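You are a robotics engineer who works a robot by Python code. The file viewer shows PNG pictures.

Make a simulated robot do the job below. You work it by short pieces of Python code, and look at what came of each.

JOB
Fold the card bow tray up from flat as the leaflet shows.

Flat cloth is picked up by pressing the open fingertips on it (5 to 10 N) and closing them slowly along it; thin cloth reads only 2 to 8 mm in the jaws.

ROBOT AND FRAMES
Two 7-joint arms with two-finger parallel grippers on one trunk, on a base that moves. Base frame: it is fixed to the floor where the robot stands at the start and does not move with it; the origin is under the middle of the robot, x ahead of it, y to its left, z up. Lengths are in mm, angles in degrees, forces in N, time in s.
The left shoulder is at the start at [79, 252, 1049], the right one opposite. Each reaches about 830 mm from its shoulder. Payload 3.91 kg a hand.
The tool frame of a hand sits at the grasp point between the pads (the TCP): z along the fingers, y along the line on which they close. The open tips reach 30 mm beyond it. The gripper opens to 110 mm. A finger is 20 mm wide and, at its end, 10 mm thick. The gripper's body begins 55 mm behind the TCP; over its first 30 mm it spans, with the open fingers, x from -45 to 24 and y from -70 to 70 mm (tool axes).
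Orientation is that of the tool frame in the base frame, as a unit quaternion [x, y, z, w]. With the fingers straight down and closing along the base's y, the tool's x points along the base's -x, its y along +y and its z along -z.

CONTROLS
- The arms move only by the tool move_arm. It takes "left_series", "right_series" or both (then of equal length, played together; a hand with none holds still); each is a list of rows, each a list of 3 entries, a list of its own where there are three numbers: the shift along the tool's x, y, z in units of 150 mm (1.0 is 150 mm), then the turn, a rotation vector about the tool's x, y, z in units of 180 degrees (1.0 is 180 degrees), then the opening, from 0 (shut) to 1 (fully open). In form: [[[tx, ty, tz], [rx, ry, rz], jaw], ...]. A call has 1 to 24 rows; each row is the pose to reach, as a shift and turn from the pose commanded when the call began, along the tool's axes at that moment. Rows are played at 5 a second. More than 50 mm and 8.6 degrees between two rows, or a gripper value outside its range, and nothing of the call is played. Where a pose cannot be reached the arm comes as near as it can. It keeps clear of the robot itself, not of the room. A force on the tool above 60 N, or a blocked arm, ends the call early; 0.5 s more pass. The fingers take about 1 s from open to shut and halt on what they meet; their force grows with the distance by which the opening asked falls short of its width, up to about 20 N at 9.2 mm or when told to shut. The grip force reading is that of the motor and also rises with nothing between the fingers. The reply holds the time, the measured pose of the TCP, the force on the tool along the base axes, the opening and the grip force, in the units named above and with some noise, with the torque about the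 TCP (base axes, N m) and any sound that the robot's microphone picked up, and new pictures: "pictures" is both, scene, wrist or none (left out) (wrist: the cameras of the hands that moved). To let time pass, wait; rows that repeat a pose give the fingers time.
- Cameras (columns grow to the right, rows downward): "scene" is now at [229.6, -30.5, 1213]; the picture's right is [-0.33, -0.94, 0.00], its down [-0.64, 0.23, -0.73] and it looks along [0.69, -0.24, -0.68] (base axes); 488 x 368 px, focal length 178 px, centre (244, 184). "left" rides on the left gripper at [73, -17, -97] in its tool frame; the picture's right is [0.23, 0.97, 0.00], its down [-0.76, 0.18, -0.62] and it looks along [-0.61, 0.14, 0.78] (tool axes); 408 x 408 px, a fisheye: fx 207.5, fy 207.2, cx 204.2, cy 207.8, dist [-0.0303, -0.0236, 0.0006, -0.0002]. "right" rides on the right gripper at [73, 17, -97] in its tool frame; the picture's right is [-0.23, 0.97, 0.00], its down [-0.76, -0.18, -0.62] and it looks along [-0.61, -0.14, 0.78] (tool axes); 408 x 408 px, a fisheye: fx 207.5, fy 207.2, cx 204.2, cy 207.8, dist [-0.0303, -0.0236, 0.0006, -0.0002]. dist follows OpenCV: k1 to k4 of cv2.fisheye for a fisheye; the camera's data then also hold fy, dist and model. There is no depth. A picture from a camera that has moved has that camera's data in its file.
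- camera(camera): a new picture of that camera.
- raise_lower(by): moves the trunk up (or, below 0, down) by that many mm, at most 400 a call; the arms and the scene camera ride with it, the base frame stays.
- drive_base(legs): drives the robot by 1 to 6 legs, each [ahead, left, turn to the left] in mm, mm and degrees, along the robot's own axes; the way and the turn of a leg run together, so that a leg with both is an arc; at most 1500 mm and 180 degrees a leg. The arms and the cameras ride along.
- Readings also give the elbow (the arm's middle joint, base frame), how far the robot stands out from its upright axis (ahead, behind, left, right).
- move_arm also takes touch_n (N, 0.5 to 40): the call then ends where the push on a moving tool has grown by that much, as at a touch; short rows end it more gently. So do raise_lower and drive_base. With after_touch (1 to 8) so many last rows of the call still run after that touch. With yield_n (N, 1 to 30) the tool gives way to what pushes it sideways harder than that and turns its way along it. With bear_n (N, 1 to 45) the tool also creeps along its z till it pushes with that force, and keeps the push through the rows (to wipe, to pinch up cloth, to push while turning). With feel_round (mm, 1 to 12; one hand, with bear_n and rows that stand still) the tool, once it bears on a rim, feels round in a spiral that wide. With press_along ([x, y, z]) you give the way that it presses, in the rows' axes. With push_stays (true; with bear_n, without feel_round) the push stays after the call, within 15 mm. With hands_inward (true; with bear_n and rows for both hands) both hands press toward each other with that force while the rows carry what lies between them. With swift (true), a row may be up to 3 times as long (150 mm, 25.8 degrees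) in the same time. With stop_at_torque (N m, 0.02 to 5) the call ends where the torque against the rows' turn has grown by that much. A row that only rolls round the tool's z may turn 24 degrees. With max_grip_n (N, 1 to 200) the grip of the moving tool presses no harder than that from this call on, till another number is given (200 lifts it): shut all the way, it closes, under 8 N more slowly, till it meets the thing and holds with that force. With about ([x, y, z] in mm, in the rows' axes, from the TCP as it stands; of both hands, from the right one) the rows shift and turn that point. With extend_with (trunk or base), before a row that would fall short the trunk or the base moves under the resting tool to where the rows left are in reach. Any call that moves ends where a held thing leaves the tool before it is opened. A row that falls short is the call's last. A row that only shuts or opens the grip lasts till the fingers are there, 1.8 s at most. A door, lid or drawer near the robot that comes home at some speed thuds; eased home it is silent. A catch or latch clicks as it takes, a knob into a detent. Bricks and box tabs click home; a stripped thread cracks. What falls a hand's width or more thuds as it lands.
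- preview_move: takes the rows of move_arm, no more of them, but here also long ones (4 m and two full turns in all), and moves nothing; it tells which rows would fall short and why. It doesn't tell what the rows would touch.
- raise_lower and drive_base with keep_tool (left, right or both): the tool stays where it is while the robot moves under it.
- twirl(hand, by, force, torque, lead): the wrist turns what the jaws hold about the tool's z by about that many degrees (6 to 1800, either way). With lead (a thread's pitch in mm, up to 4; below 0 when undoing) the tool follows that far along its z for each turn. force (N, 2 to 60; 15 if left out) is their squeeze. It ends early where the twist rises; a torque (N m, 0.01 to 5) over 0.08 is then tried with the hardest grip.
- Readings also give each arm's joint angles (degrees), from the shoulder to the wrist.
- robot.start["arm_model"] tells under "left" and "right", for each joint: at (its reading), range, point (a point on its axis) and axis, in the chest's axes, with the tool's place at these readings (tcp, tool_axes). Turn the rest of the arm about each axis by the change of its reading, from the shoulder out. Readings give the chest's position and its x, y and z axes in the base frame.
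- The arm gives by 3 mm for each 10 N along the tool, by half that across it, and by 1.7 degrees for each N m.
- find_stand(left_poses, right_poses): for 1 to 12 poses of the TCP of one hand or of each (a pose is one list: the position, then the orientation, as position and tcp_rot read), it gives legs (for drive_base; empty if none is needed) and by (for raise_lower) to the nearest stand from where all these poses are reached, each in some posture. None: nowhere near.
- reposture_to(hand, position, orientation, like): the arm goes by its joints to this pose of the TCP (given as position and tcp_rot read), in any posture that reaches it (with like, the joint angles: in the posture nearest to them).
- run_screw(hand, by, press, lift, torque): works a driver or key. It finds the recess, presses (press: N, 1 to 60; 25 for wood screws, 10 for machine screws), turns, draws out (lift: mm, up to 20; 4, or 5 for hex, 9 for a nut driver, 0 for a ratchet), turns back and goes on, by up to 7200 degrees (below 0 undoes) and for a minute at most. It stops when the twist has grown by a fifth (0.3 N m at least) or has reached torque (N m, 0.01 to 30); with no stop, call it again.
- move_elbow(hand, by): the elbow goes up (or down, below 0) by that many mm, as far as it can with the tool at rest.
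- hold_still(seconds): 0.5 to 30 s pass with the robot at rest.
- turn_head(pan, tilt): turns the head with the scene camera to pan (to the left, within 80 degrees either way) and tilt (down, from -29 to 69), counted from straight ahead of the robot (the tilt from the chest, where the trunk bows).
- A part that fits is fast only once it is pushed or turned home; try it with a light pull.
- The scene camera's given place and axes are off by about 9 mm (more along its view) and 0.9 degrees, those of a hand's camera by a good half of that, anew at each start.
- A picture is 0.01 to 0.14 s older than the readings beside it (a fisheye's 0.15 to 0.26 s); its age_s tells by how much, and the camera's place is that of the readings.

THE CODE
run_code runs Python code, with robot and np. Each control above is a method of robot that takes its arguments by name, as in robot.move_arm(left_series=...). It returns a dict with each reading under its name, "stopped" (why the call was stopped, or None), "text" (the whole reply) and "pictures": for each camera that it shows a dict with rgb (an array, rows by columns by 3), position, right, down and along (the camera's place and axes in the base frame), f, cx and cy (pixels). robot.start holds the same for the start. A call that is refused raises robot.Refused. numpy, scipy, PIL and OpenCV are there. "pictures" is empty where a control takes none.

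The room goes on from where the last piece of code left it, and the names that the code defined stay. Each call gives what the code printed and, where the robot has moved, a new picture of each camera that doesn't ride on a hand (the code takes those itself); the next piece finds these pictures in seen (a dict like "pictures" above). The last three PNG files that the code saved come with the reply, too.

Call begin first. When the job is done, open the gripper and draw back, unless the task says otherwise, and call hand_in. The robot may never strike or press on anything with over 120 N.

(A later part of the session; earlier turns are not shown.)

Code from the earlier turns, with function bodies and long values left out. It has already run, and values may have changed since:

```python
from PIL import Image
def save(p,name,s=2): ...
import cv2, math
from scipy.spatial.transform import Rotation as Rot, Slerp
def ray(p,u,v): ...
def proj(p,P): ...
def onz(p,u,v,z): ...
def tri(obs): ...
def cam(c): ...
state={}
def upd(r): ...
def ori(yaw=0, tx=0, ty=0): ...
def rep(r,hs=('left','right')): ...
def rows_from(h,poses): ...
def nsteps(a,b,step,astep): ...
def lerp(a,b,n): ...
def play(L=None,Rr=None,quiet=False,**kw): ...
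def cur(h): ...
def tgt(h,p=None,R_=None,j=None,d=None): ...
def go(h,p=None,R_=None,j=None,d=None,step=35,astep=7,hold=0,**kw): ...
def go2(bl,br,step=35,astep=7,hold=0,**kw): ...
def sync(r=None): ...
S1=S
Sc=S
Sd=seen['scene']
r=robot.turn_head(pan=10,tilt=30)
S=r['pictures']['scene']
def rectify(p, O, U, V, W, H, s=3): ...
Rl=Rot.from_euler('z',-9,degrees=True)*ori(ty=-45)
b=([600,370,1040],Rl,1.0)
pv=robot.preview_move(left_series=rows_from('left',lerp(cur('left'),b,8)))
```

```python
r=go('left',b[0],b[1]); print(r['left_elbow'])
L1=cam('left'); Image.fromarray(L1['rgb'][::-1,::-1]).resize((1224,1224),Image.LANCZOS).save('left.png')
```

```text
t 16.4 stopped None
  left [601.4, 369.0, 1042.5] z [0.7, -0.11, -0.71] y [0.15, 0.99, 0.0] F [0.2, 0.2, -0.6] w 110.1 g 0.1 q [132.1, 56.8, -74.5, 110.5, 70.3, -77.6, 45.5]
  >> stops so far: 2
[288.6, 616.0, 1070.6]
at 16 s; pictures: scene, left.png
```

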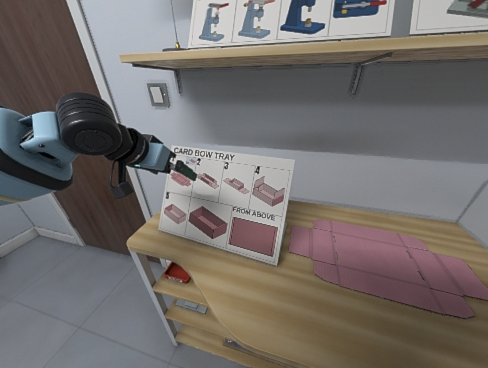

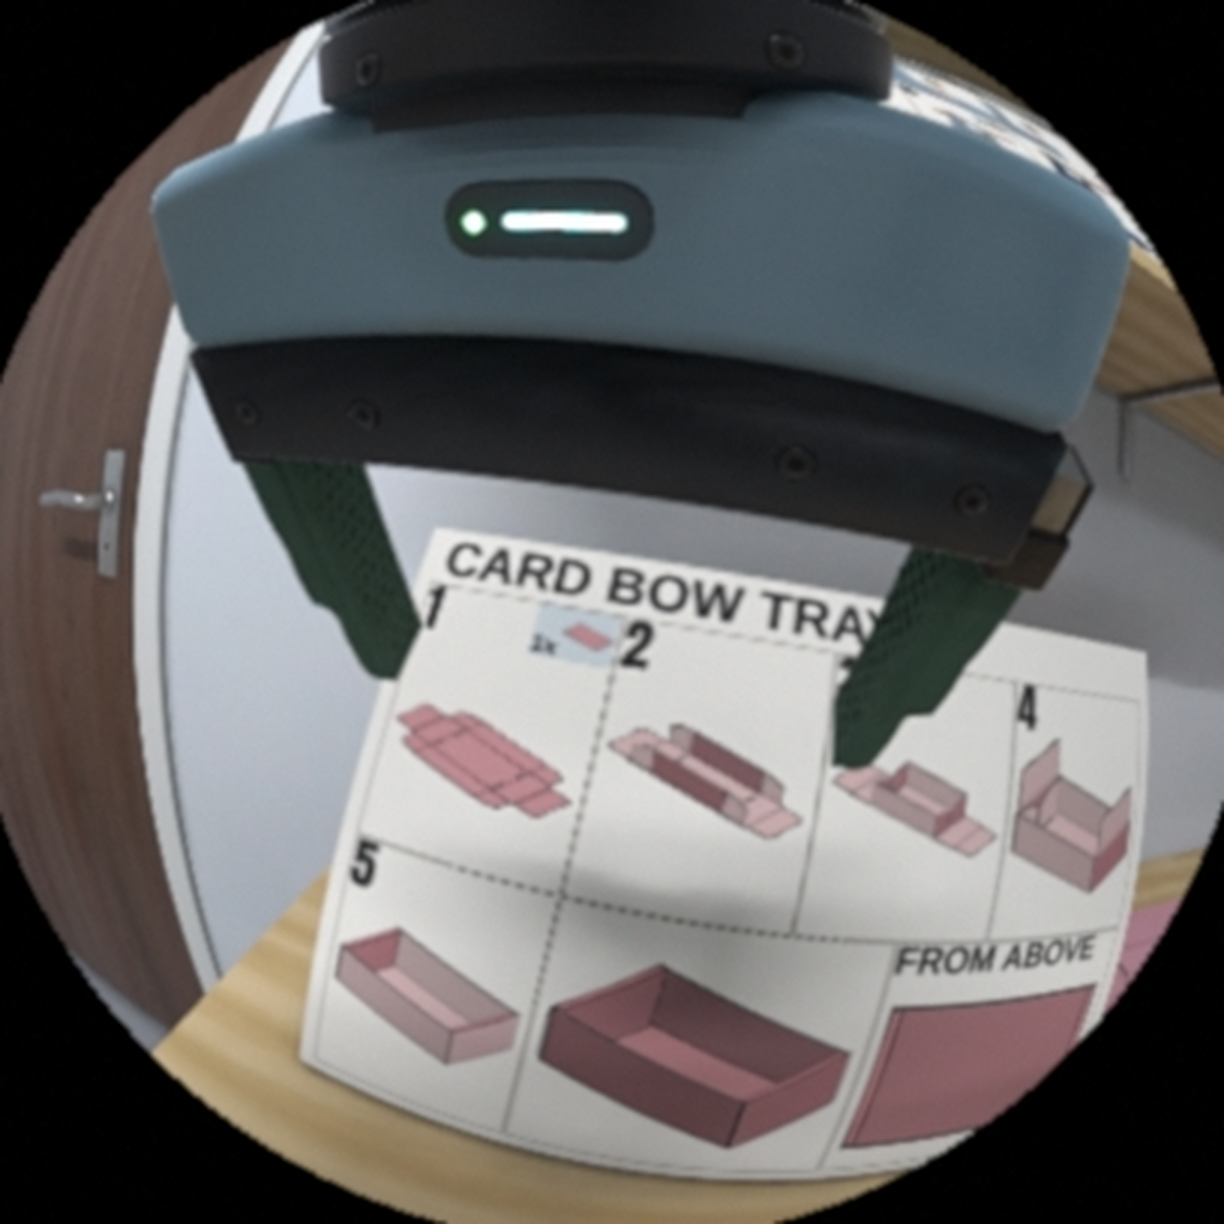

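```python
O=np.array([811,453,1024.]);U=np.array([-65,-400,0.]);U/=np.linalg.norm(U);V=np.array([-176,29,-244.]);V/=np.linalg.norm(V)
pics=[]
for p_ in ([665,345,1000],[650,245,1000],[635,150,1000]):
    go('left',p_,quiet=True,hold=2); pics.append(cam('left'))
ims=[rectify(p,O+U*a0+V*20,U,V,170,150,4) for p,a0 in zip(pics,(40,140,240))]
Image.fromarray(np.hstack(ims)).save('a.png')
go('left',[570,300,920],quiet=True,hold=2); p5=cam('left')
Image.fromarray(rectify(p5,O+V*130,U,V,420,190,4)).save('b.png')
r=go('left',[480,300,1020])
```

```text
t 23.5 stopped None
  left [480.4, 302.9, 1018.5] z [0.7, -0.11, -0.71] y [0.15, 0.99, 0.0] F [-0.5, 0.3, -1.2] w 110.1 g 0.0 q [135.3, 57.1, -75.1, 136.4, 69.5, -87.3, 69.9]
  >> stops so far: 2
at 23 s; pictures: scene, b.png
```

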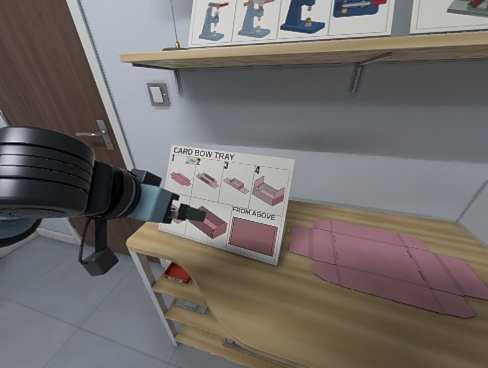

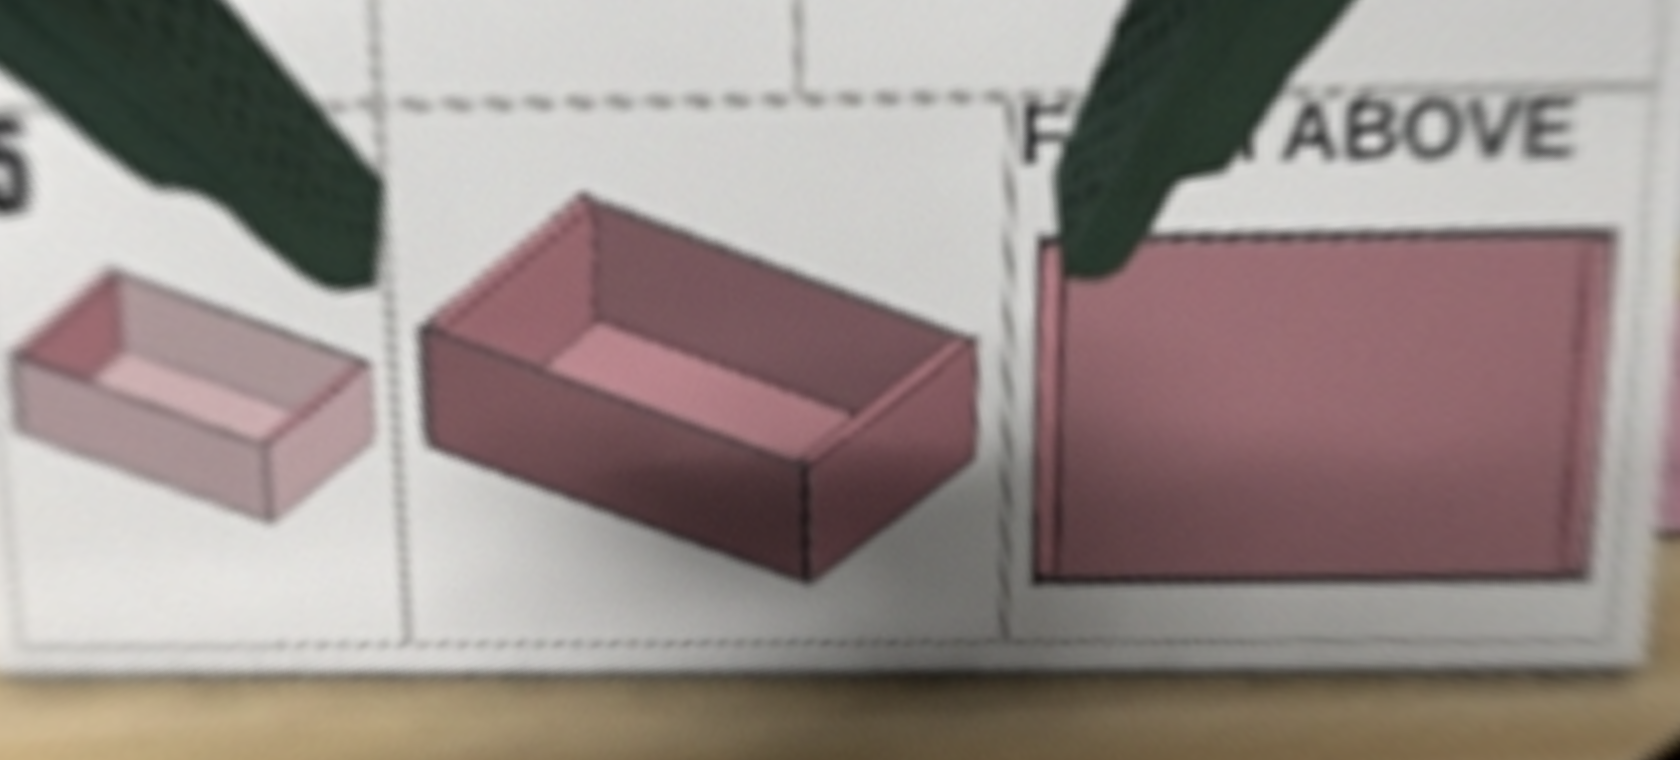

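View /workdir/runs/start0/a.png

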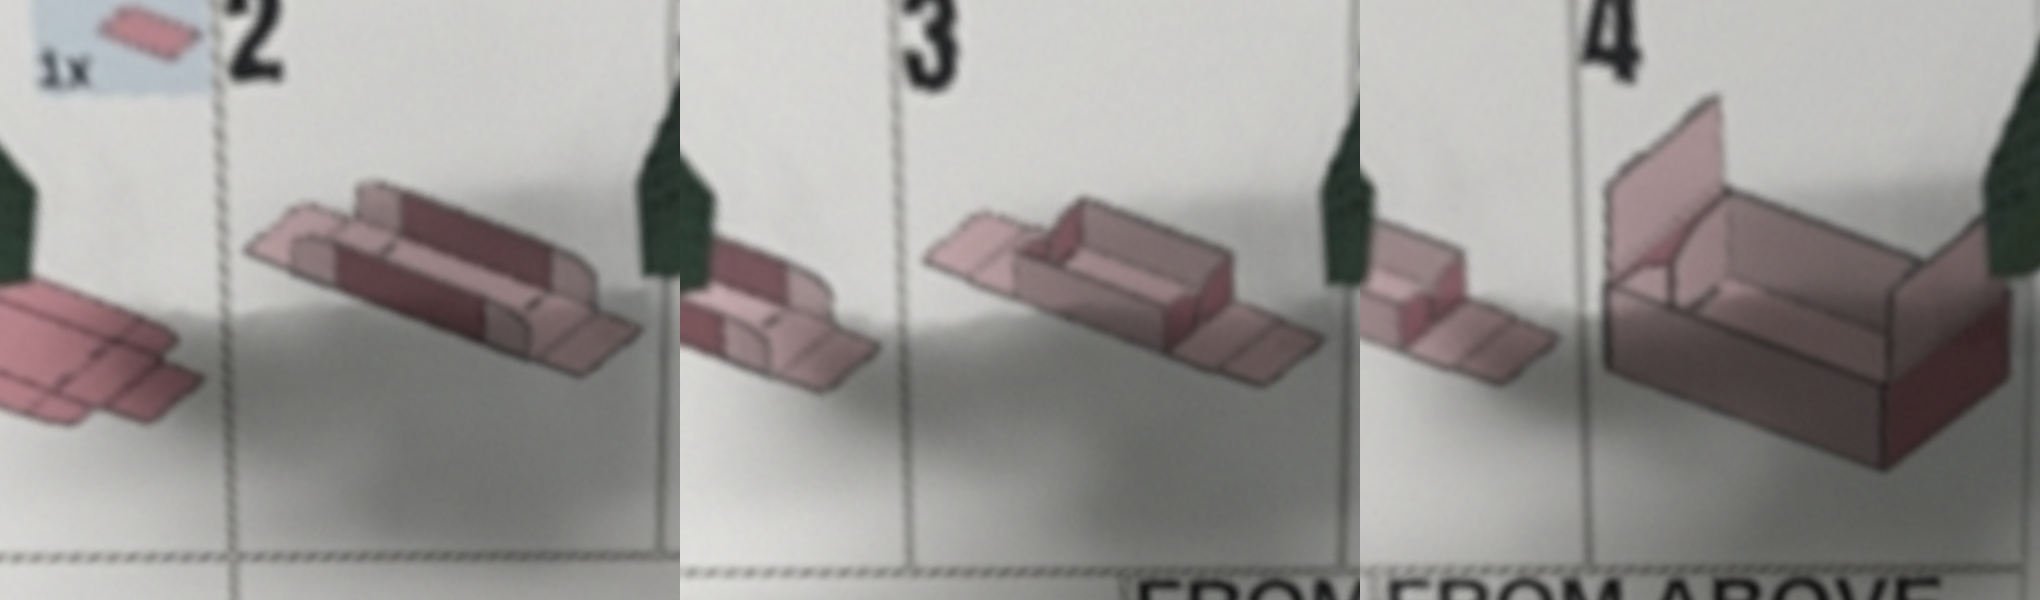

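```python
def rep(r,hs=('left','right')):
    print('t',r.get('time'),'stopped',r.get('stopped'))
    for h in hs:
        if h+'_position' in r:
            Rm=Rot.from_quat(r[h+'_tcp_rot']).as_matrix()
            print(' ',h,r[h+'_position'],'z',np.round(Rm[:,2],2).tolist(),'y',np.round(Rm[:,1],2).tolist(),'F',r[h+'_contact_force'],'w',r[h+'_width'],'g',r[h+'_gripper_force'],'\n     q',r.get(h+'_joint angles'),'el',r.get(h+'_elbow'))
    known=('time','left_','right_','trunk travel','robot x','stands out','chest ','head pan','stops so far','stopped')
    for l in r['text'].split('\n'):
        if not l.startswith(known): print('  >>',l)
r=go('right',[400,-150,1050])
r=go('right',[500,-180,1000])
r=robot.turn_head(pan=-30,tilt=40)
```

```text
t 24.8 stopped None
  right [400.7, -150.2, 1049.8] z [-0.0, -0.0, -1.0] y [-0.0, 1.0, -0.0] F [-0.6, 0.2, -0.7] w 109.9 g 0.2 
     q [14.5, 135.8, 42.1, 118.6, -46.1, 81.4, -130.1] el [185.9, -369.3, 1265.1]
  >> right joints allow a turn about the tool's z of: [310.0, -50.0]
t 26.0 stopped None
  right [500.5, -181.1, 1000.8] z [-0.0, -0.0, -1.0] y [-0.0, 1.0, -0.0] F [0.1, 0.2, 0.8] w 109.9 g 0.1 
     q [-3.4, 137.3, 44.8, 102.5, -55.5, 80.2, -138.5] el [257.0, -361.5, 1226.3]
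  >> right joints allow a turn about the tool's z of: [320.0, -40.0]
at 27 s; pictures: scene
```

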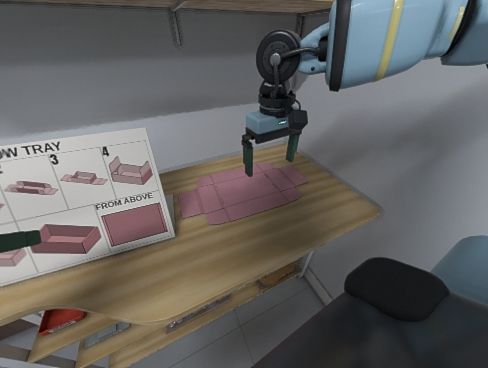

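```python
def top(p,z=781,x0=460,x1=820,y0=-480,y1=100,s=2.5,grid=True):
    # picture: right = -y, up = +x
    im=rectify(p,[x1,y1,z],[0,-1,0],[-1,0,0],y1-y0,x1-x0,s).copy()
    if grid:
        for x in range(int(np.ceil(x0/50))*50,int(x1)+1,50):
            v=int((x1-x)*s); cv2.line(im,(0,v),(12,v),(0,0,255),1); cv2.putText(im,str(x),(14,v+4),0,0.4,(0,0,255),1)
            for y in range(int(np.ceil(y0/50))*50,int(y1)+1,50):
                u=int((y1-y)*s); cv2.drawMarker(im,(u,v),(0,0,255),0,5,1)
        for y in range(int(np.ceil(y0/50))*50,int(y1)+1,50):
            u=int((y1-y)*s); cv2.putText(im,str(y),(u-14,14),0,0.4,(0,0,255),1)
    return im
def sv(im,n): Image.fromarray(im).save(n)
go('right',[640,-180,950],ori(ty=-15),hold=2); T1=cam('right'); sv(top(T1),'a.png')
go('right',[670,-90,890],ori(ty=-10),hold=2); T2=cam('right'); sv(top(T2),'b.png')
go('right',[650,-290,890],ori(ty=-10),hold=2); T3=cam('right'); sv(top(T3),'c.png')
```

```text
t 29.0 stopped None
  right [639.0, -180.0, 951.8] z [0.26, 0.0, -0.97] y [0.0, 1.0, 0.0] F [0.4, 0.0, -0.1] w 109.9 g 0.0 
     q [-24.3, 142.2, 56.4, 83.0, -72.9, 69.5, -142.0] el [327.6, -336.1, 1169.4]
  >> right joints allow a turn about the tool's z of: [310.0, -30.0]
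   ! right off target by 45.0 mm 2.0 deg
t 30.4 stopped None
  right [659.1, -125.7, 915.1] z [0.21, -0.0, -0.98] y [0.0, 1.0, -0.0] F [-0.6, 0.2, -0.1] w 109.9 g 0.1 
     q [-43.7, 146.7, 85.1, 75.9, -89.1, 85.1, -137.4] el [375.1, -311.2, 1075.4]
  >> right hand out of reach, approached as far as the arm can: row 3 (row 3: joint 2 at its end (1 is at the shoulder); short by 16.0 mm and 1.0 degrees)
  >> right joints allow a turn about the tool's z of: [310.0, -30.0]
   ! right off target by 4.0 mm 0.2 deg
t 32.0 stopped None
  right [651.2, -288.7, 886.4] z [0.18, 0.0, -0.98] y [-0.0, 1.0, 0.0] F [-0.4, -0.1, 0.2] w 109.9 g 0.0 
     q [-43.4, 131.4, 81.2, 72.3, -86.6, 82.8, -156.5] el [324.1, -384.9, 1058.2]
  >> right joints allow a turn about the tool's z of: [330.0, -10.0]
at 32 s; pictures: scene, a.png, b.png, c.png
```

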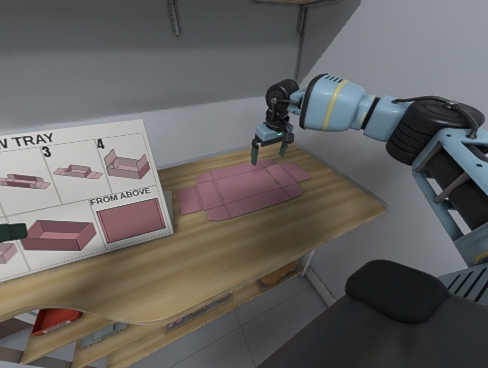

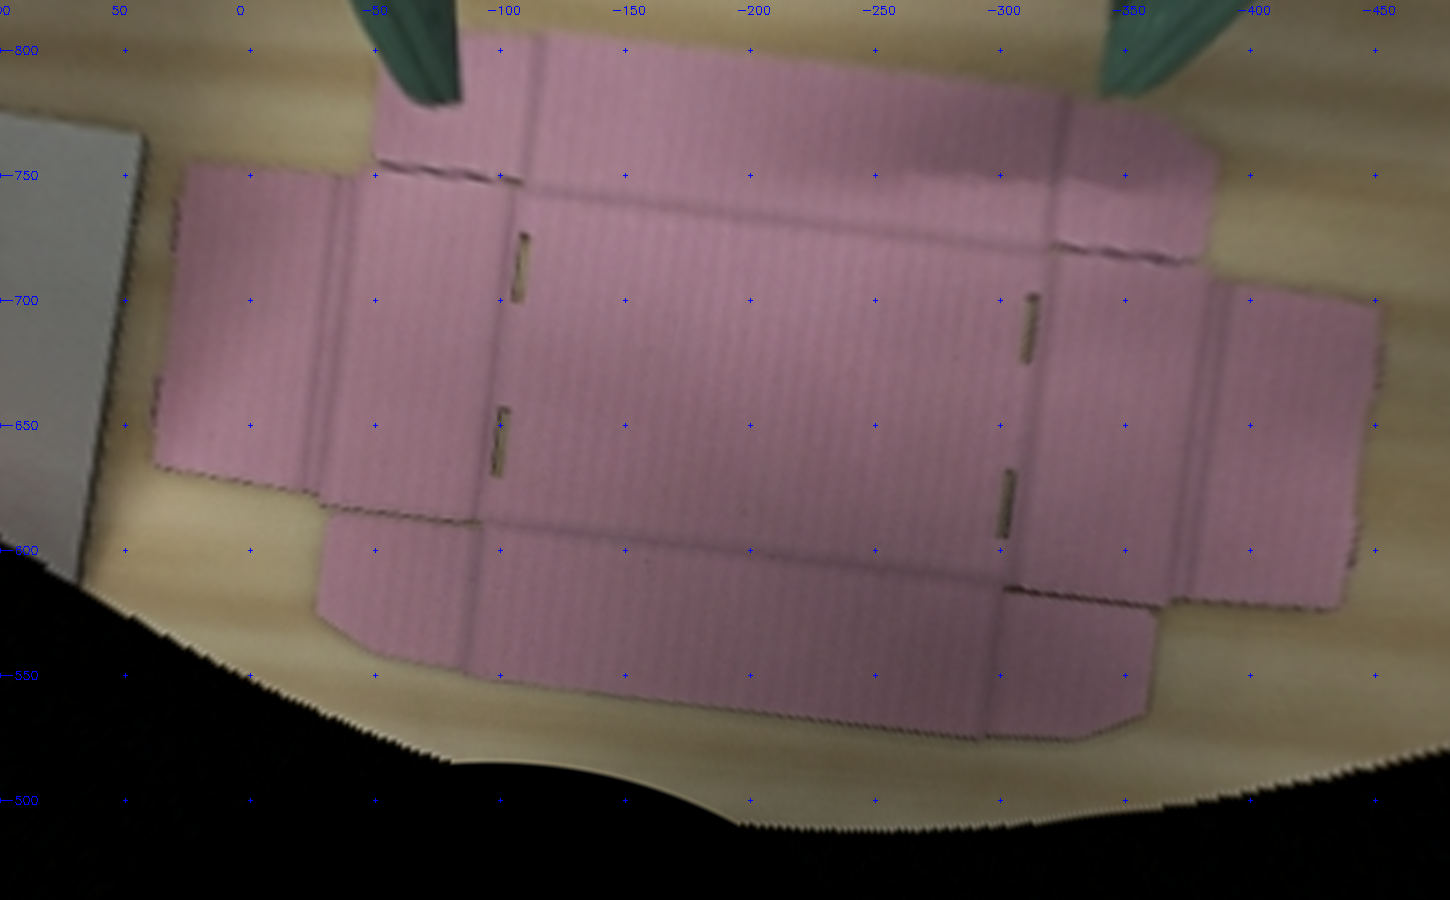

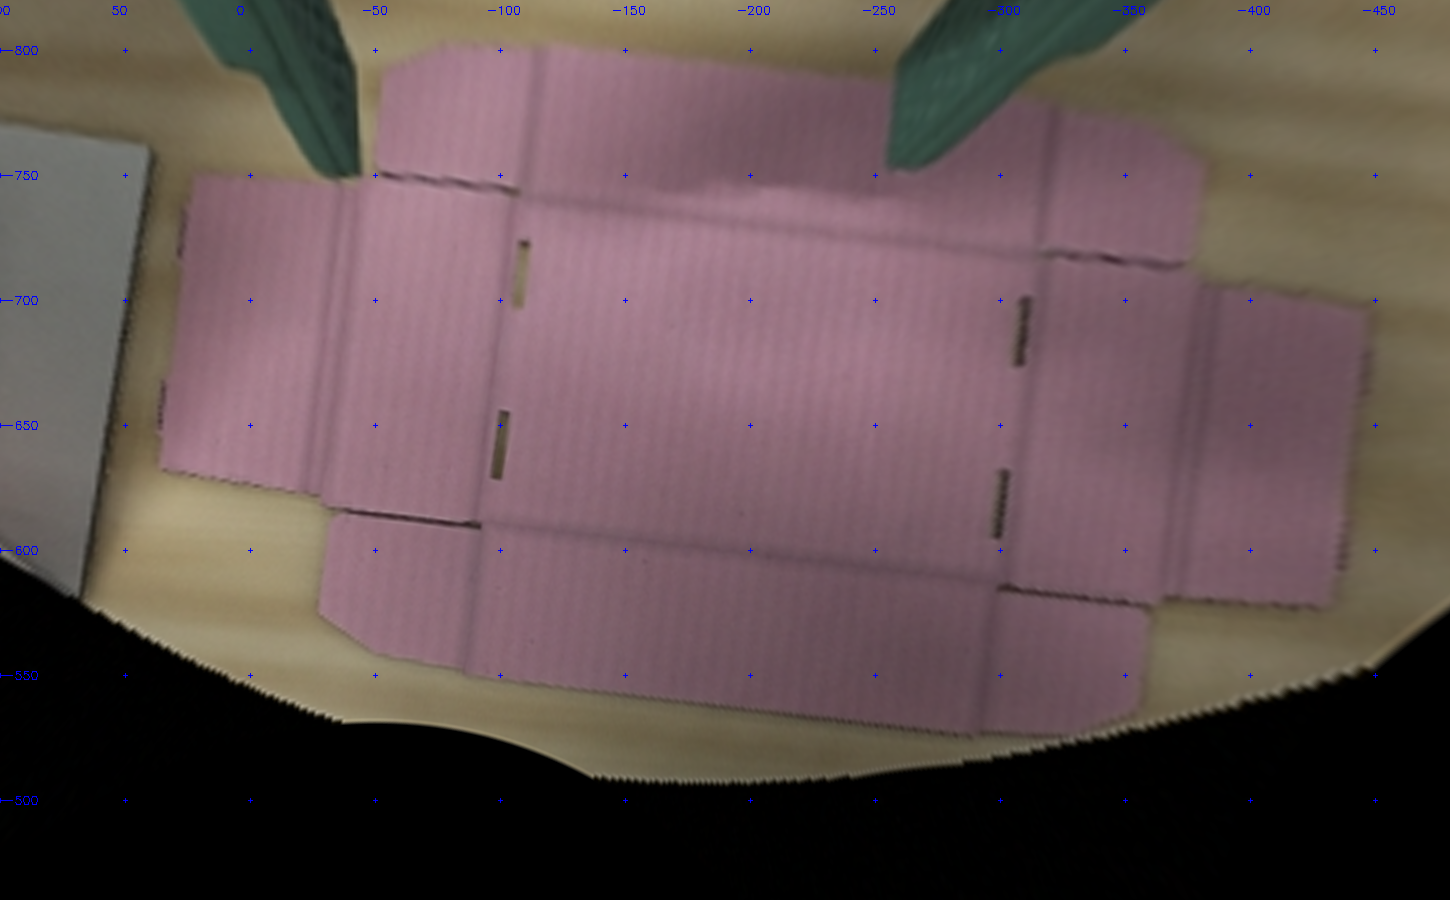

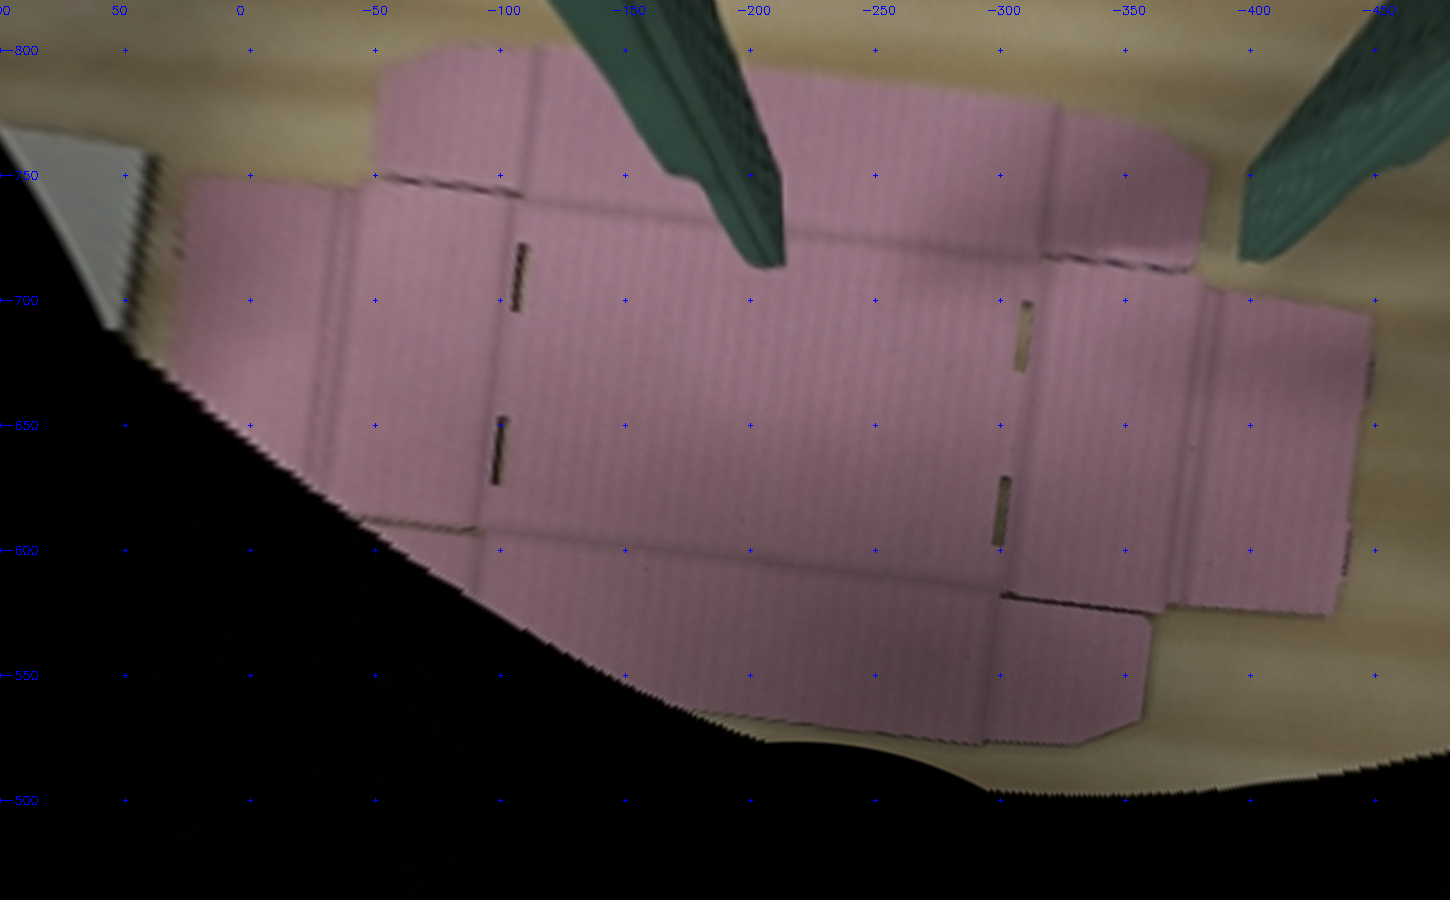

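```python
go('right',[470,-230,860],ori(),j=0,hold=3)
r=go('right',[470,-230,800],step=4,touch_n=3)
r=robot.hold_still(seconds=0.5); rep(upd(r),['right'])
Rc=cam('right'); save(Rc,'a.png',3)
go('right',[470,-230,960],j=1)
S=cam('scene')
sv(top(S,783,250,950,-600,500,1.3),'b.png')
```

```text
   ! right off target by 4.0 mm 0.2 deg
t 33.9 stopped None
  right [469.1, -231.5, 863.6] z [-0.0, 0.0, -1.0] y [0.0, 1.0, -0.0] F [0.1, 0.2, 0.0] w 0.0 g 15.8 
     q [-35.8, 114.7, 73.9, 115.4, -82.2, 87.9, -131.1] el [243.4, -444.7, 1060.3]
  >> right joints allow a turn about the tool's z of: [300.0, -40.0]
   ! right off target by 10.9 mm 0.1 deg
t 37.4 stopped stopped in row 15 (right hand): the force on the tool changed by as much as was asked; the commanded pose now lies on the row's line, as far along as the tool got
  right [469.2, -230.3, 810.9] z [-0.0, 0.0, -1.0] y [0.0, 1.0, 0.0] F [-0.7, 0.6, 1.0] w 0.0 g 15.9 
     q [-40.0, 115.3, 69.4, 115.6, -87.1, 81.0, -130.4] el [247.7, -444.5, 1050.5]
  >> right joints allow a turn about the tool's z of: [300.0, -40.0]
t 37.9 stopped None
  right [469.4, -230.5, 809.8] z [-0.0, 0.0, -1.0] y [0.0, 1.0, -0.0] F [-1.0, 0.2, 0.6] w 0.0 g 15.6 
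     q [-39.9, 115.2, 69.4, 115.5, -87.1, 81.0, -130.7] el [246.3, -443.2, 1047.6]
t 39.4 stopped None
  right [470.5, -229.8, 959.4] z [-0.0, 0.0, -1.0] y [-0.0, 1.0, 0.0] F [-0.2, -0.4, 0.0] w 110.0 g 0.0 
     q [-25.9, 117.6, 77.2, 110.1, -72.7, 97.9, -132.8] el [242.7, -432.7, 1100.9]
  >> right joints allow a turn about the tool's z of: [310.0, -40.0]
at 39 s; pictures: scene, a.png, b.png
```

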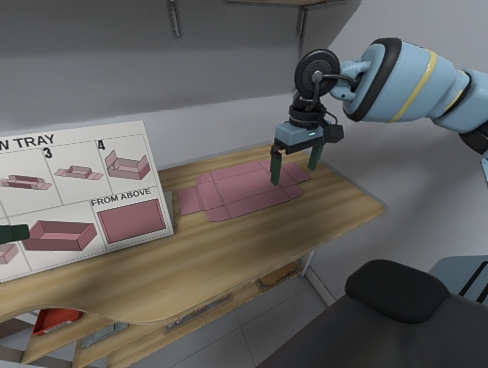

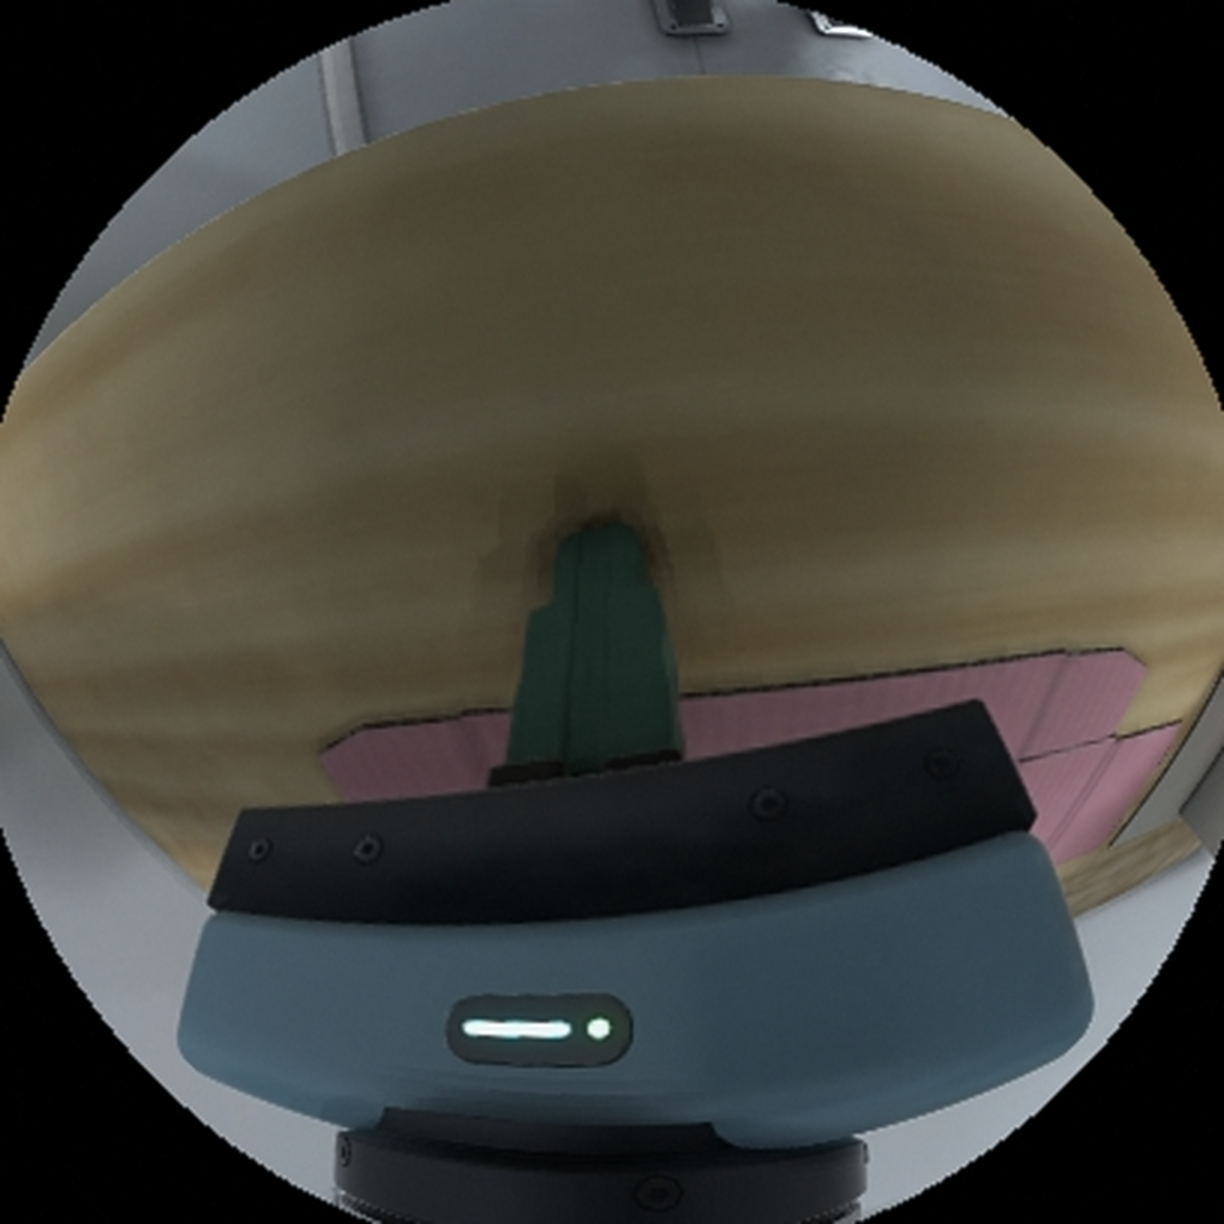

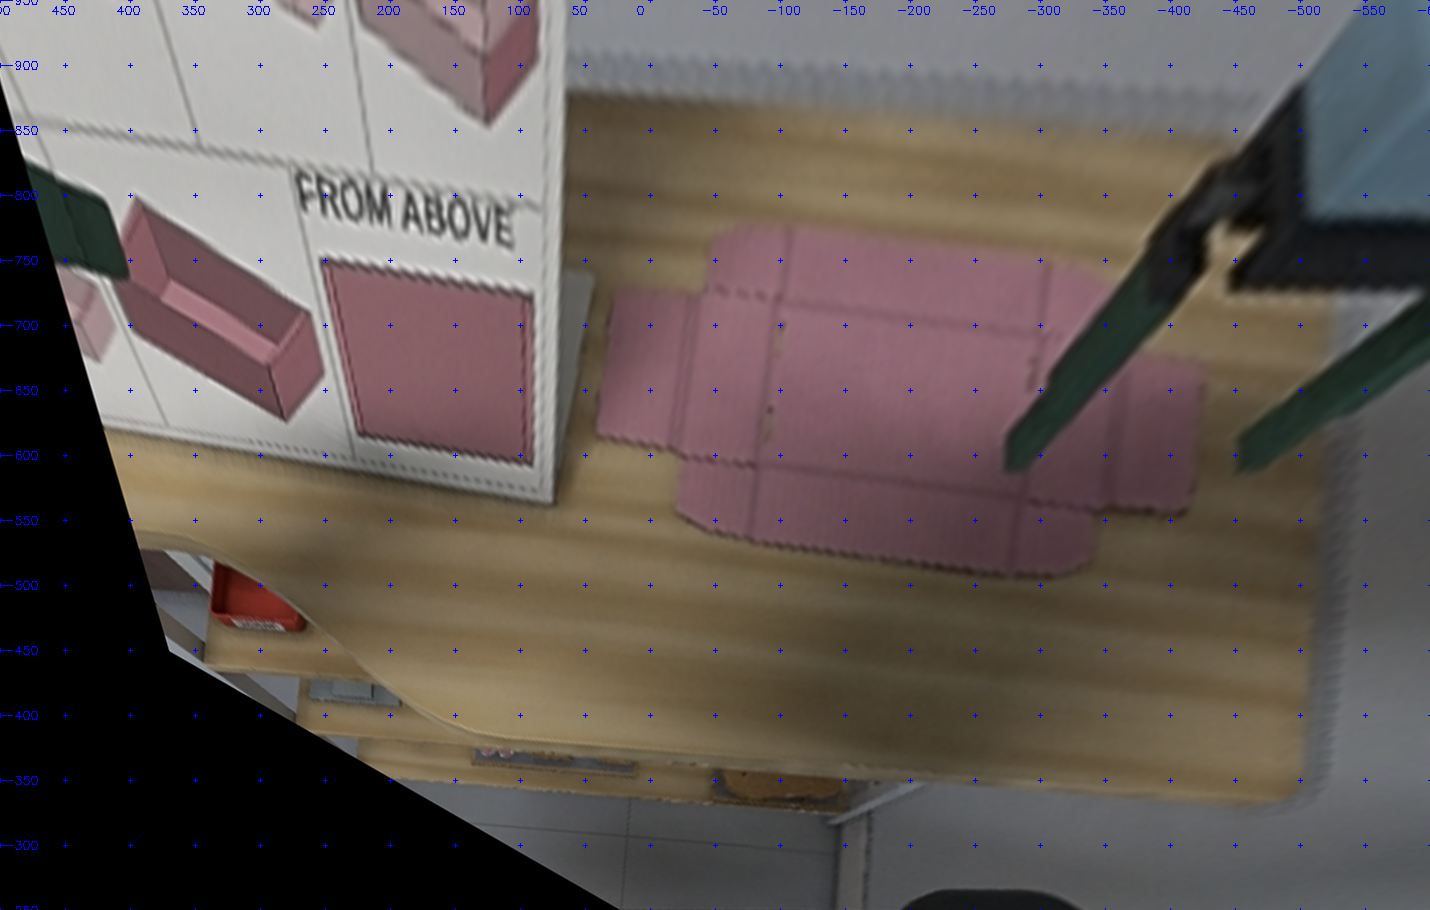

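```python
go('right',[480,-170,980],hold=1)
go('left',[420,330,1050],ori(ty=25),hold=2)
Lb=cam('left'); save(Lb,'a.png',3)
sv(top(Lb,30,-300,900,-700,700,1.0),'b.png')
```

```text
t 40.3 stopped None
  right [480.9, -169.6, 978.4] z [-0.0, 0.0, -1.0] y [0.0, 1.0, 0.0] F [-0.6, 0.4, 0.0] w 110.0 g 0.1 
     q [-25.6, 127.0, 79.1, 107.9, -69.2, 97.0, -125.7] el [283.5, -401.2, 1121.7]
  >> right joints allow a turn about the tool's z of: [310.0, -50.0]
t 43.1 stopped None
  left [419.7, 332.0, 1049.2] z [-0.43, -0.0, -0.9] y [-0.0, 1.0, -0.0] F [0.6, -0.6, 0.6] w 110.1 g 0.1 
     q [156.0, 44.1, -95.9, 97.8, 137.2, -115.4, 63.0] el [306.2, 562.2, 1143.5]
  >> left joints allow a turn about the tool's z of: [230.0, -110.0]
at 43 s; pictures: scene, a.png, b.png
```

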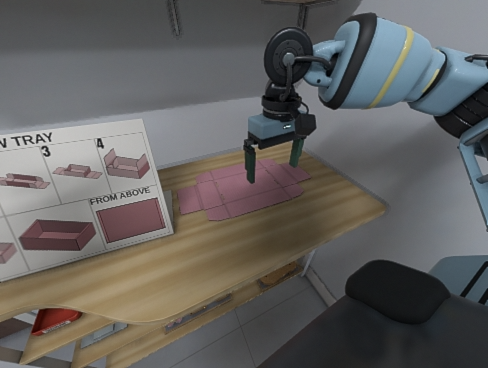

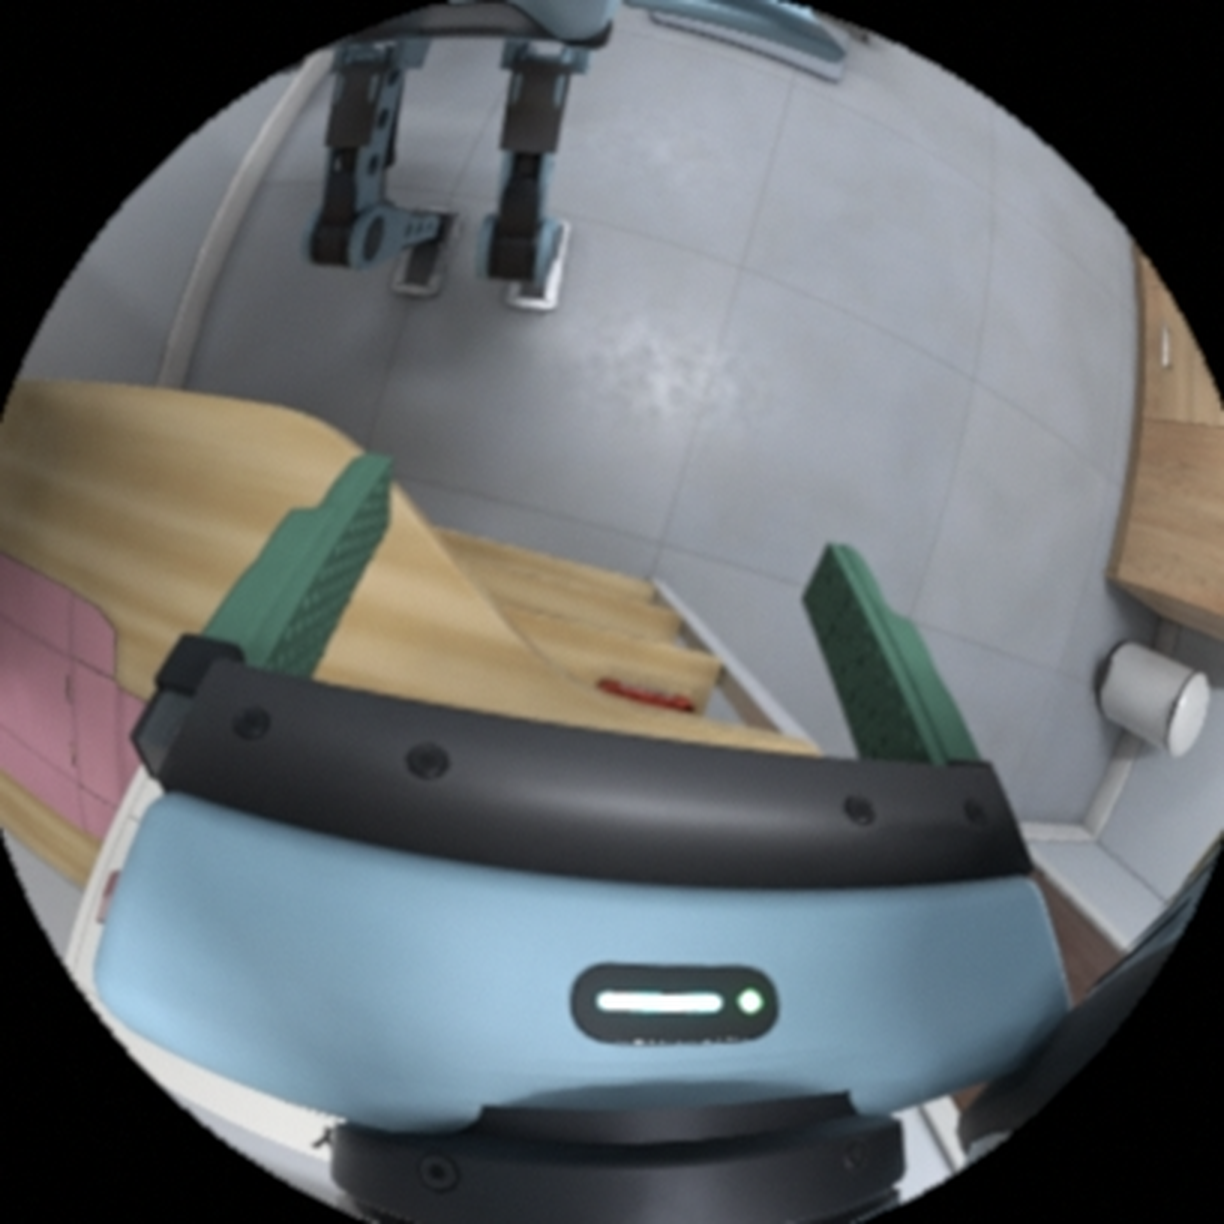

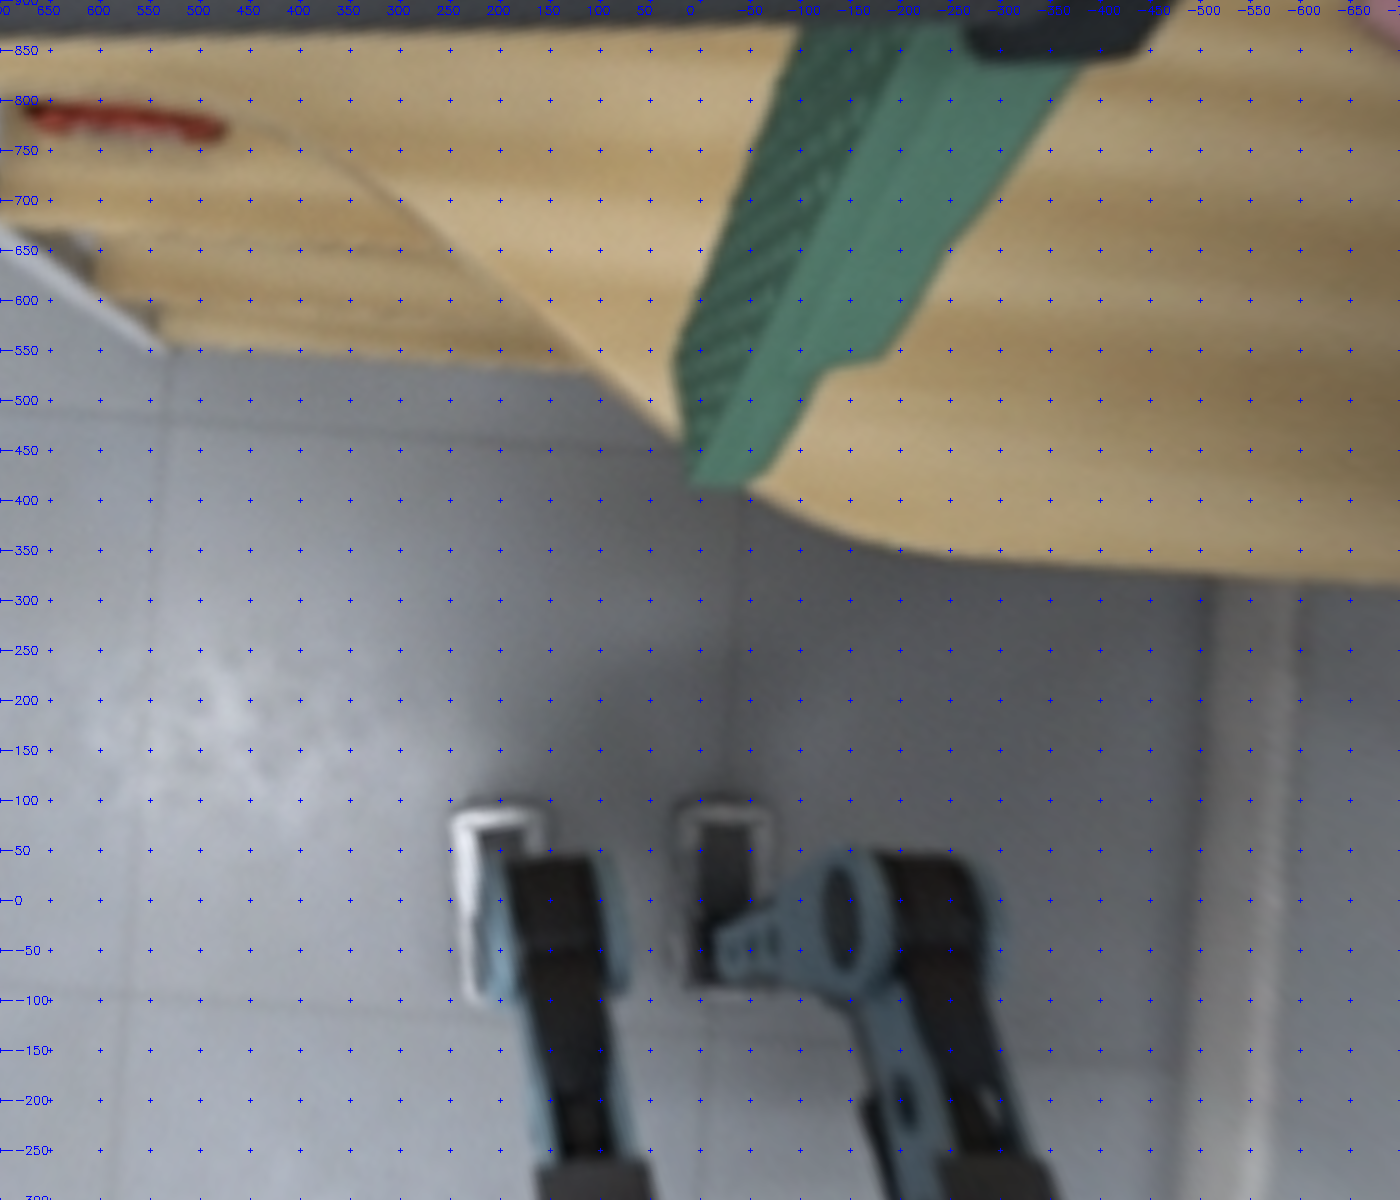

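```python
go('left',[400,330,1050],ori(),quiet=True)
go('right',[560,-200,900],ori(yaw=-6),j=1)
go('right',[635,-203,835],hold=2)
r=go('right',[635,-203,805],step=2,touch_n=3)
r=robot.hold_still(seconds=0.5); rep(upd(r),['right'])
```

```text
t 45.7 stopped None
  right [560.6, -199.8, 896.9] z [-0.0, 0.0, -1.0] y [0.11, 0.99, -0.0] F [-0.2, 0.1, 0.3] w 110.0 g 0.0 
     q [-34.7, 131.1, 74.1, 93.0, -76.8, 89.1, -131.8] el [313.9, -383.4, 1087.7]
  >> right joints allow a turn about the tool's z of: [310.0, -40.0]
t 46.8 stopped None
  right [633.7, -203.4, 833.5] z [-0.0, 0.0, -1.0] y [0.11, 0.99, -0.0] F [-0.8, 0.4, 0.7] w 110.0 g 0.2 
     q [-43.0, 141.6, 71.0, 72.3, -77.4, 82.4, -142.6] el [360.0, -337.6, 1060.1]
  >> right joints allow a turn about the tool's z of: [320.0, -30.0]
   ! right off target by 9.5 mm 0.2 deg
t 50.0 stopped stopped in row 13 (right hand): the force on the tool changed by as much as was asked; the commanded pose now lies on the row's line, as far along as the tool got
  right [634.9, -202.9, 814.5] z [-0.0, 0.0, -1.0] y [0.11, 0.99, 0.0] F [-0.1, 0.5, 0.3] w 110.0 g 0.1 
     q [-44.5, 141.9, 70.0, 72.1, -77.8, 80.0, -142.6] el [361.4, -336.4, 1051.4]
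  >> right joints allow a turn about the tool's z of: [310.0, -30.0]
t 50.5 stopped None
  right [634.9, -202.9, 814.5] z [-0.0, 0.0, -1.0] y [0.11, 0.99, -0.0] F [0.3, 0.2, 0.1] w 110.0 g 0.0 
     q [-44.5, 141.9, 70.0, 72.1, -77.8, 80.0, -142.6] el [361.4, -336.4, 1051.4]
at 50 s; pictures: scene
```

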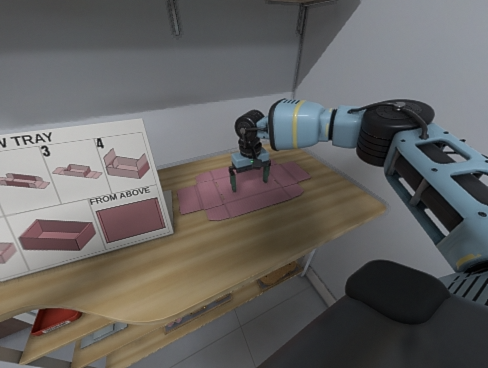

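```python
def F(h,s=0.5):
    r=upd(robot.hold_still(seconds=s)); return np.array(r[h+'_contact_force']),np.array(r[h+'_position'])
for z in (814,813,812,811,810):
    r=go('right',[635,-203,z],hold=3,quiet=True); print(z,r['right_position'],r['right_contact_force'],r['right_wrist_torque'])
    if r['right_contact_force'][2]>8: break
```

```text
814 [634.2, -202.8, 813.3] [1.2, -0.3, 1.7] [0.02, -0.04, -0.01]
813 [634.1, -202.8, 813.3] [0.0, -0.9, 3.9] [0.03, -0.04, -0.02]
812 [634.1, -202.8, 813.2] [0.4, -0.7, 5.6] [0.02, -0.02, -0.01]
811 [634.1, -202.8, 813.2] [-0.5, -0.2, 8.0] [0.03, -0.01, 0.01]
810 [634.2, -202.8, 813.2] [-3.0, 0.2, 9.8] [0.0, 0.05, -0.03]
at 55 s; pictures: scene
```

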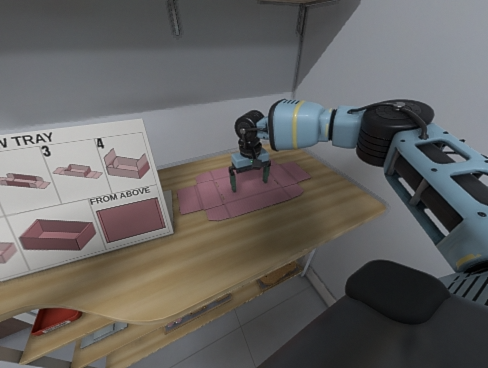

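```python
go('right',[635,-203,812],hold=1,quiet=True)
r=go('right',[565,-195.5,812],step=6,bear_n=5)
save(cam('scene'),'a.png',2)
r=go('right',[495,-188,state['right']['p'][2]],step=6,bear_n=5)
go('right',[495,-188,900],step=20)
go('right',[500,-170,950],ori(yaw=-6,ty=-15),hold=2)
T1=cam('right'); sv(top(T1,783,330,720),'b.png')
```

```text
t 58.2 stopped None
  right [565.1, -196.2, 812.4] z [0.0, -0.0, -1.0] y [0.1, 0.99, -0.0] F [1.2, 0.1, 3.1] w 110.0 g 0.0 
     q [-39.5, 132.5, 66.5, 93.8, -80.4, 77.4, -130.9] el [325.3, -377.9, 1064.8]
  >> right joints allow a turn about the tool's z of: [310.0, -40.0]
t 61.0 stopped None
  right [494.6, -187.3, 812.9] z [0.0, -0.0, -1.0] y [0.1, 0.99, -0.0] F [2.0, -0.1, 5.2] w 110.0 g 0.0 
     q [-35.2, 125.1, 63.6, 111.4, -83.2, 76.5, -120.9] el [290.0, -411.0, 1069.3]
  >> right joints allow a turn about the tool's z of: [290.0, -50.0]
t 62.5 stopped None
  right [496.5, -187.6, 898.1] z [-0.0, -0.0, -1.0] y [0.1, 0.99, -0.0] F [-0.7, 0.5, 0.1] w 110.0 g 0.1 
     q [-28.0, 125.1, 68.5, 109.5, -75.3, 86.1, -122.8] el [281.9, -409.4, 1102.2]
  >> right joints allow a turn about the tool's z of: [310.0, -50.0]
t 63.6 stopped None
  right [499.9, -171.0, 949.0] z [0.25, 0.0, -0.97] y [0.1, 0.99, 0.03] F [0.3, -0.6, -0.3] w 110.0 g 0.1 
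     q [-21.3, 123.6, 70.5, 116.9, -82.0, 82.2, -115.9] el [263.1, -410.9, 1120.7]
  >> right joints allow a turn about the tool's z of: [290.0, -50.0]
at 64 s; pictures: scene, a.png, b.png
```

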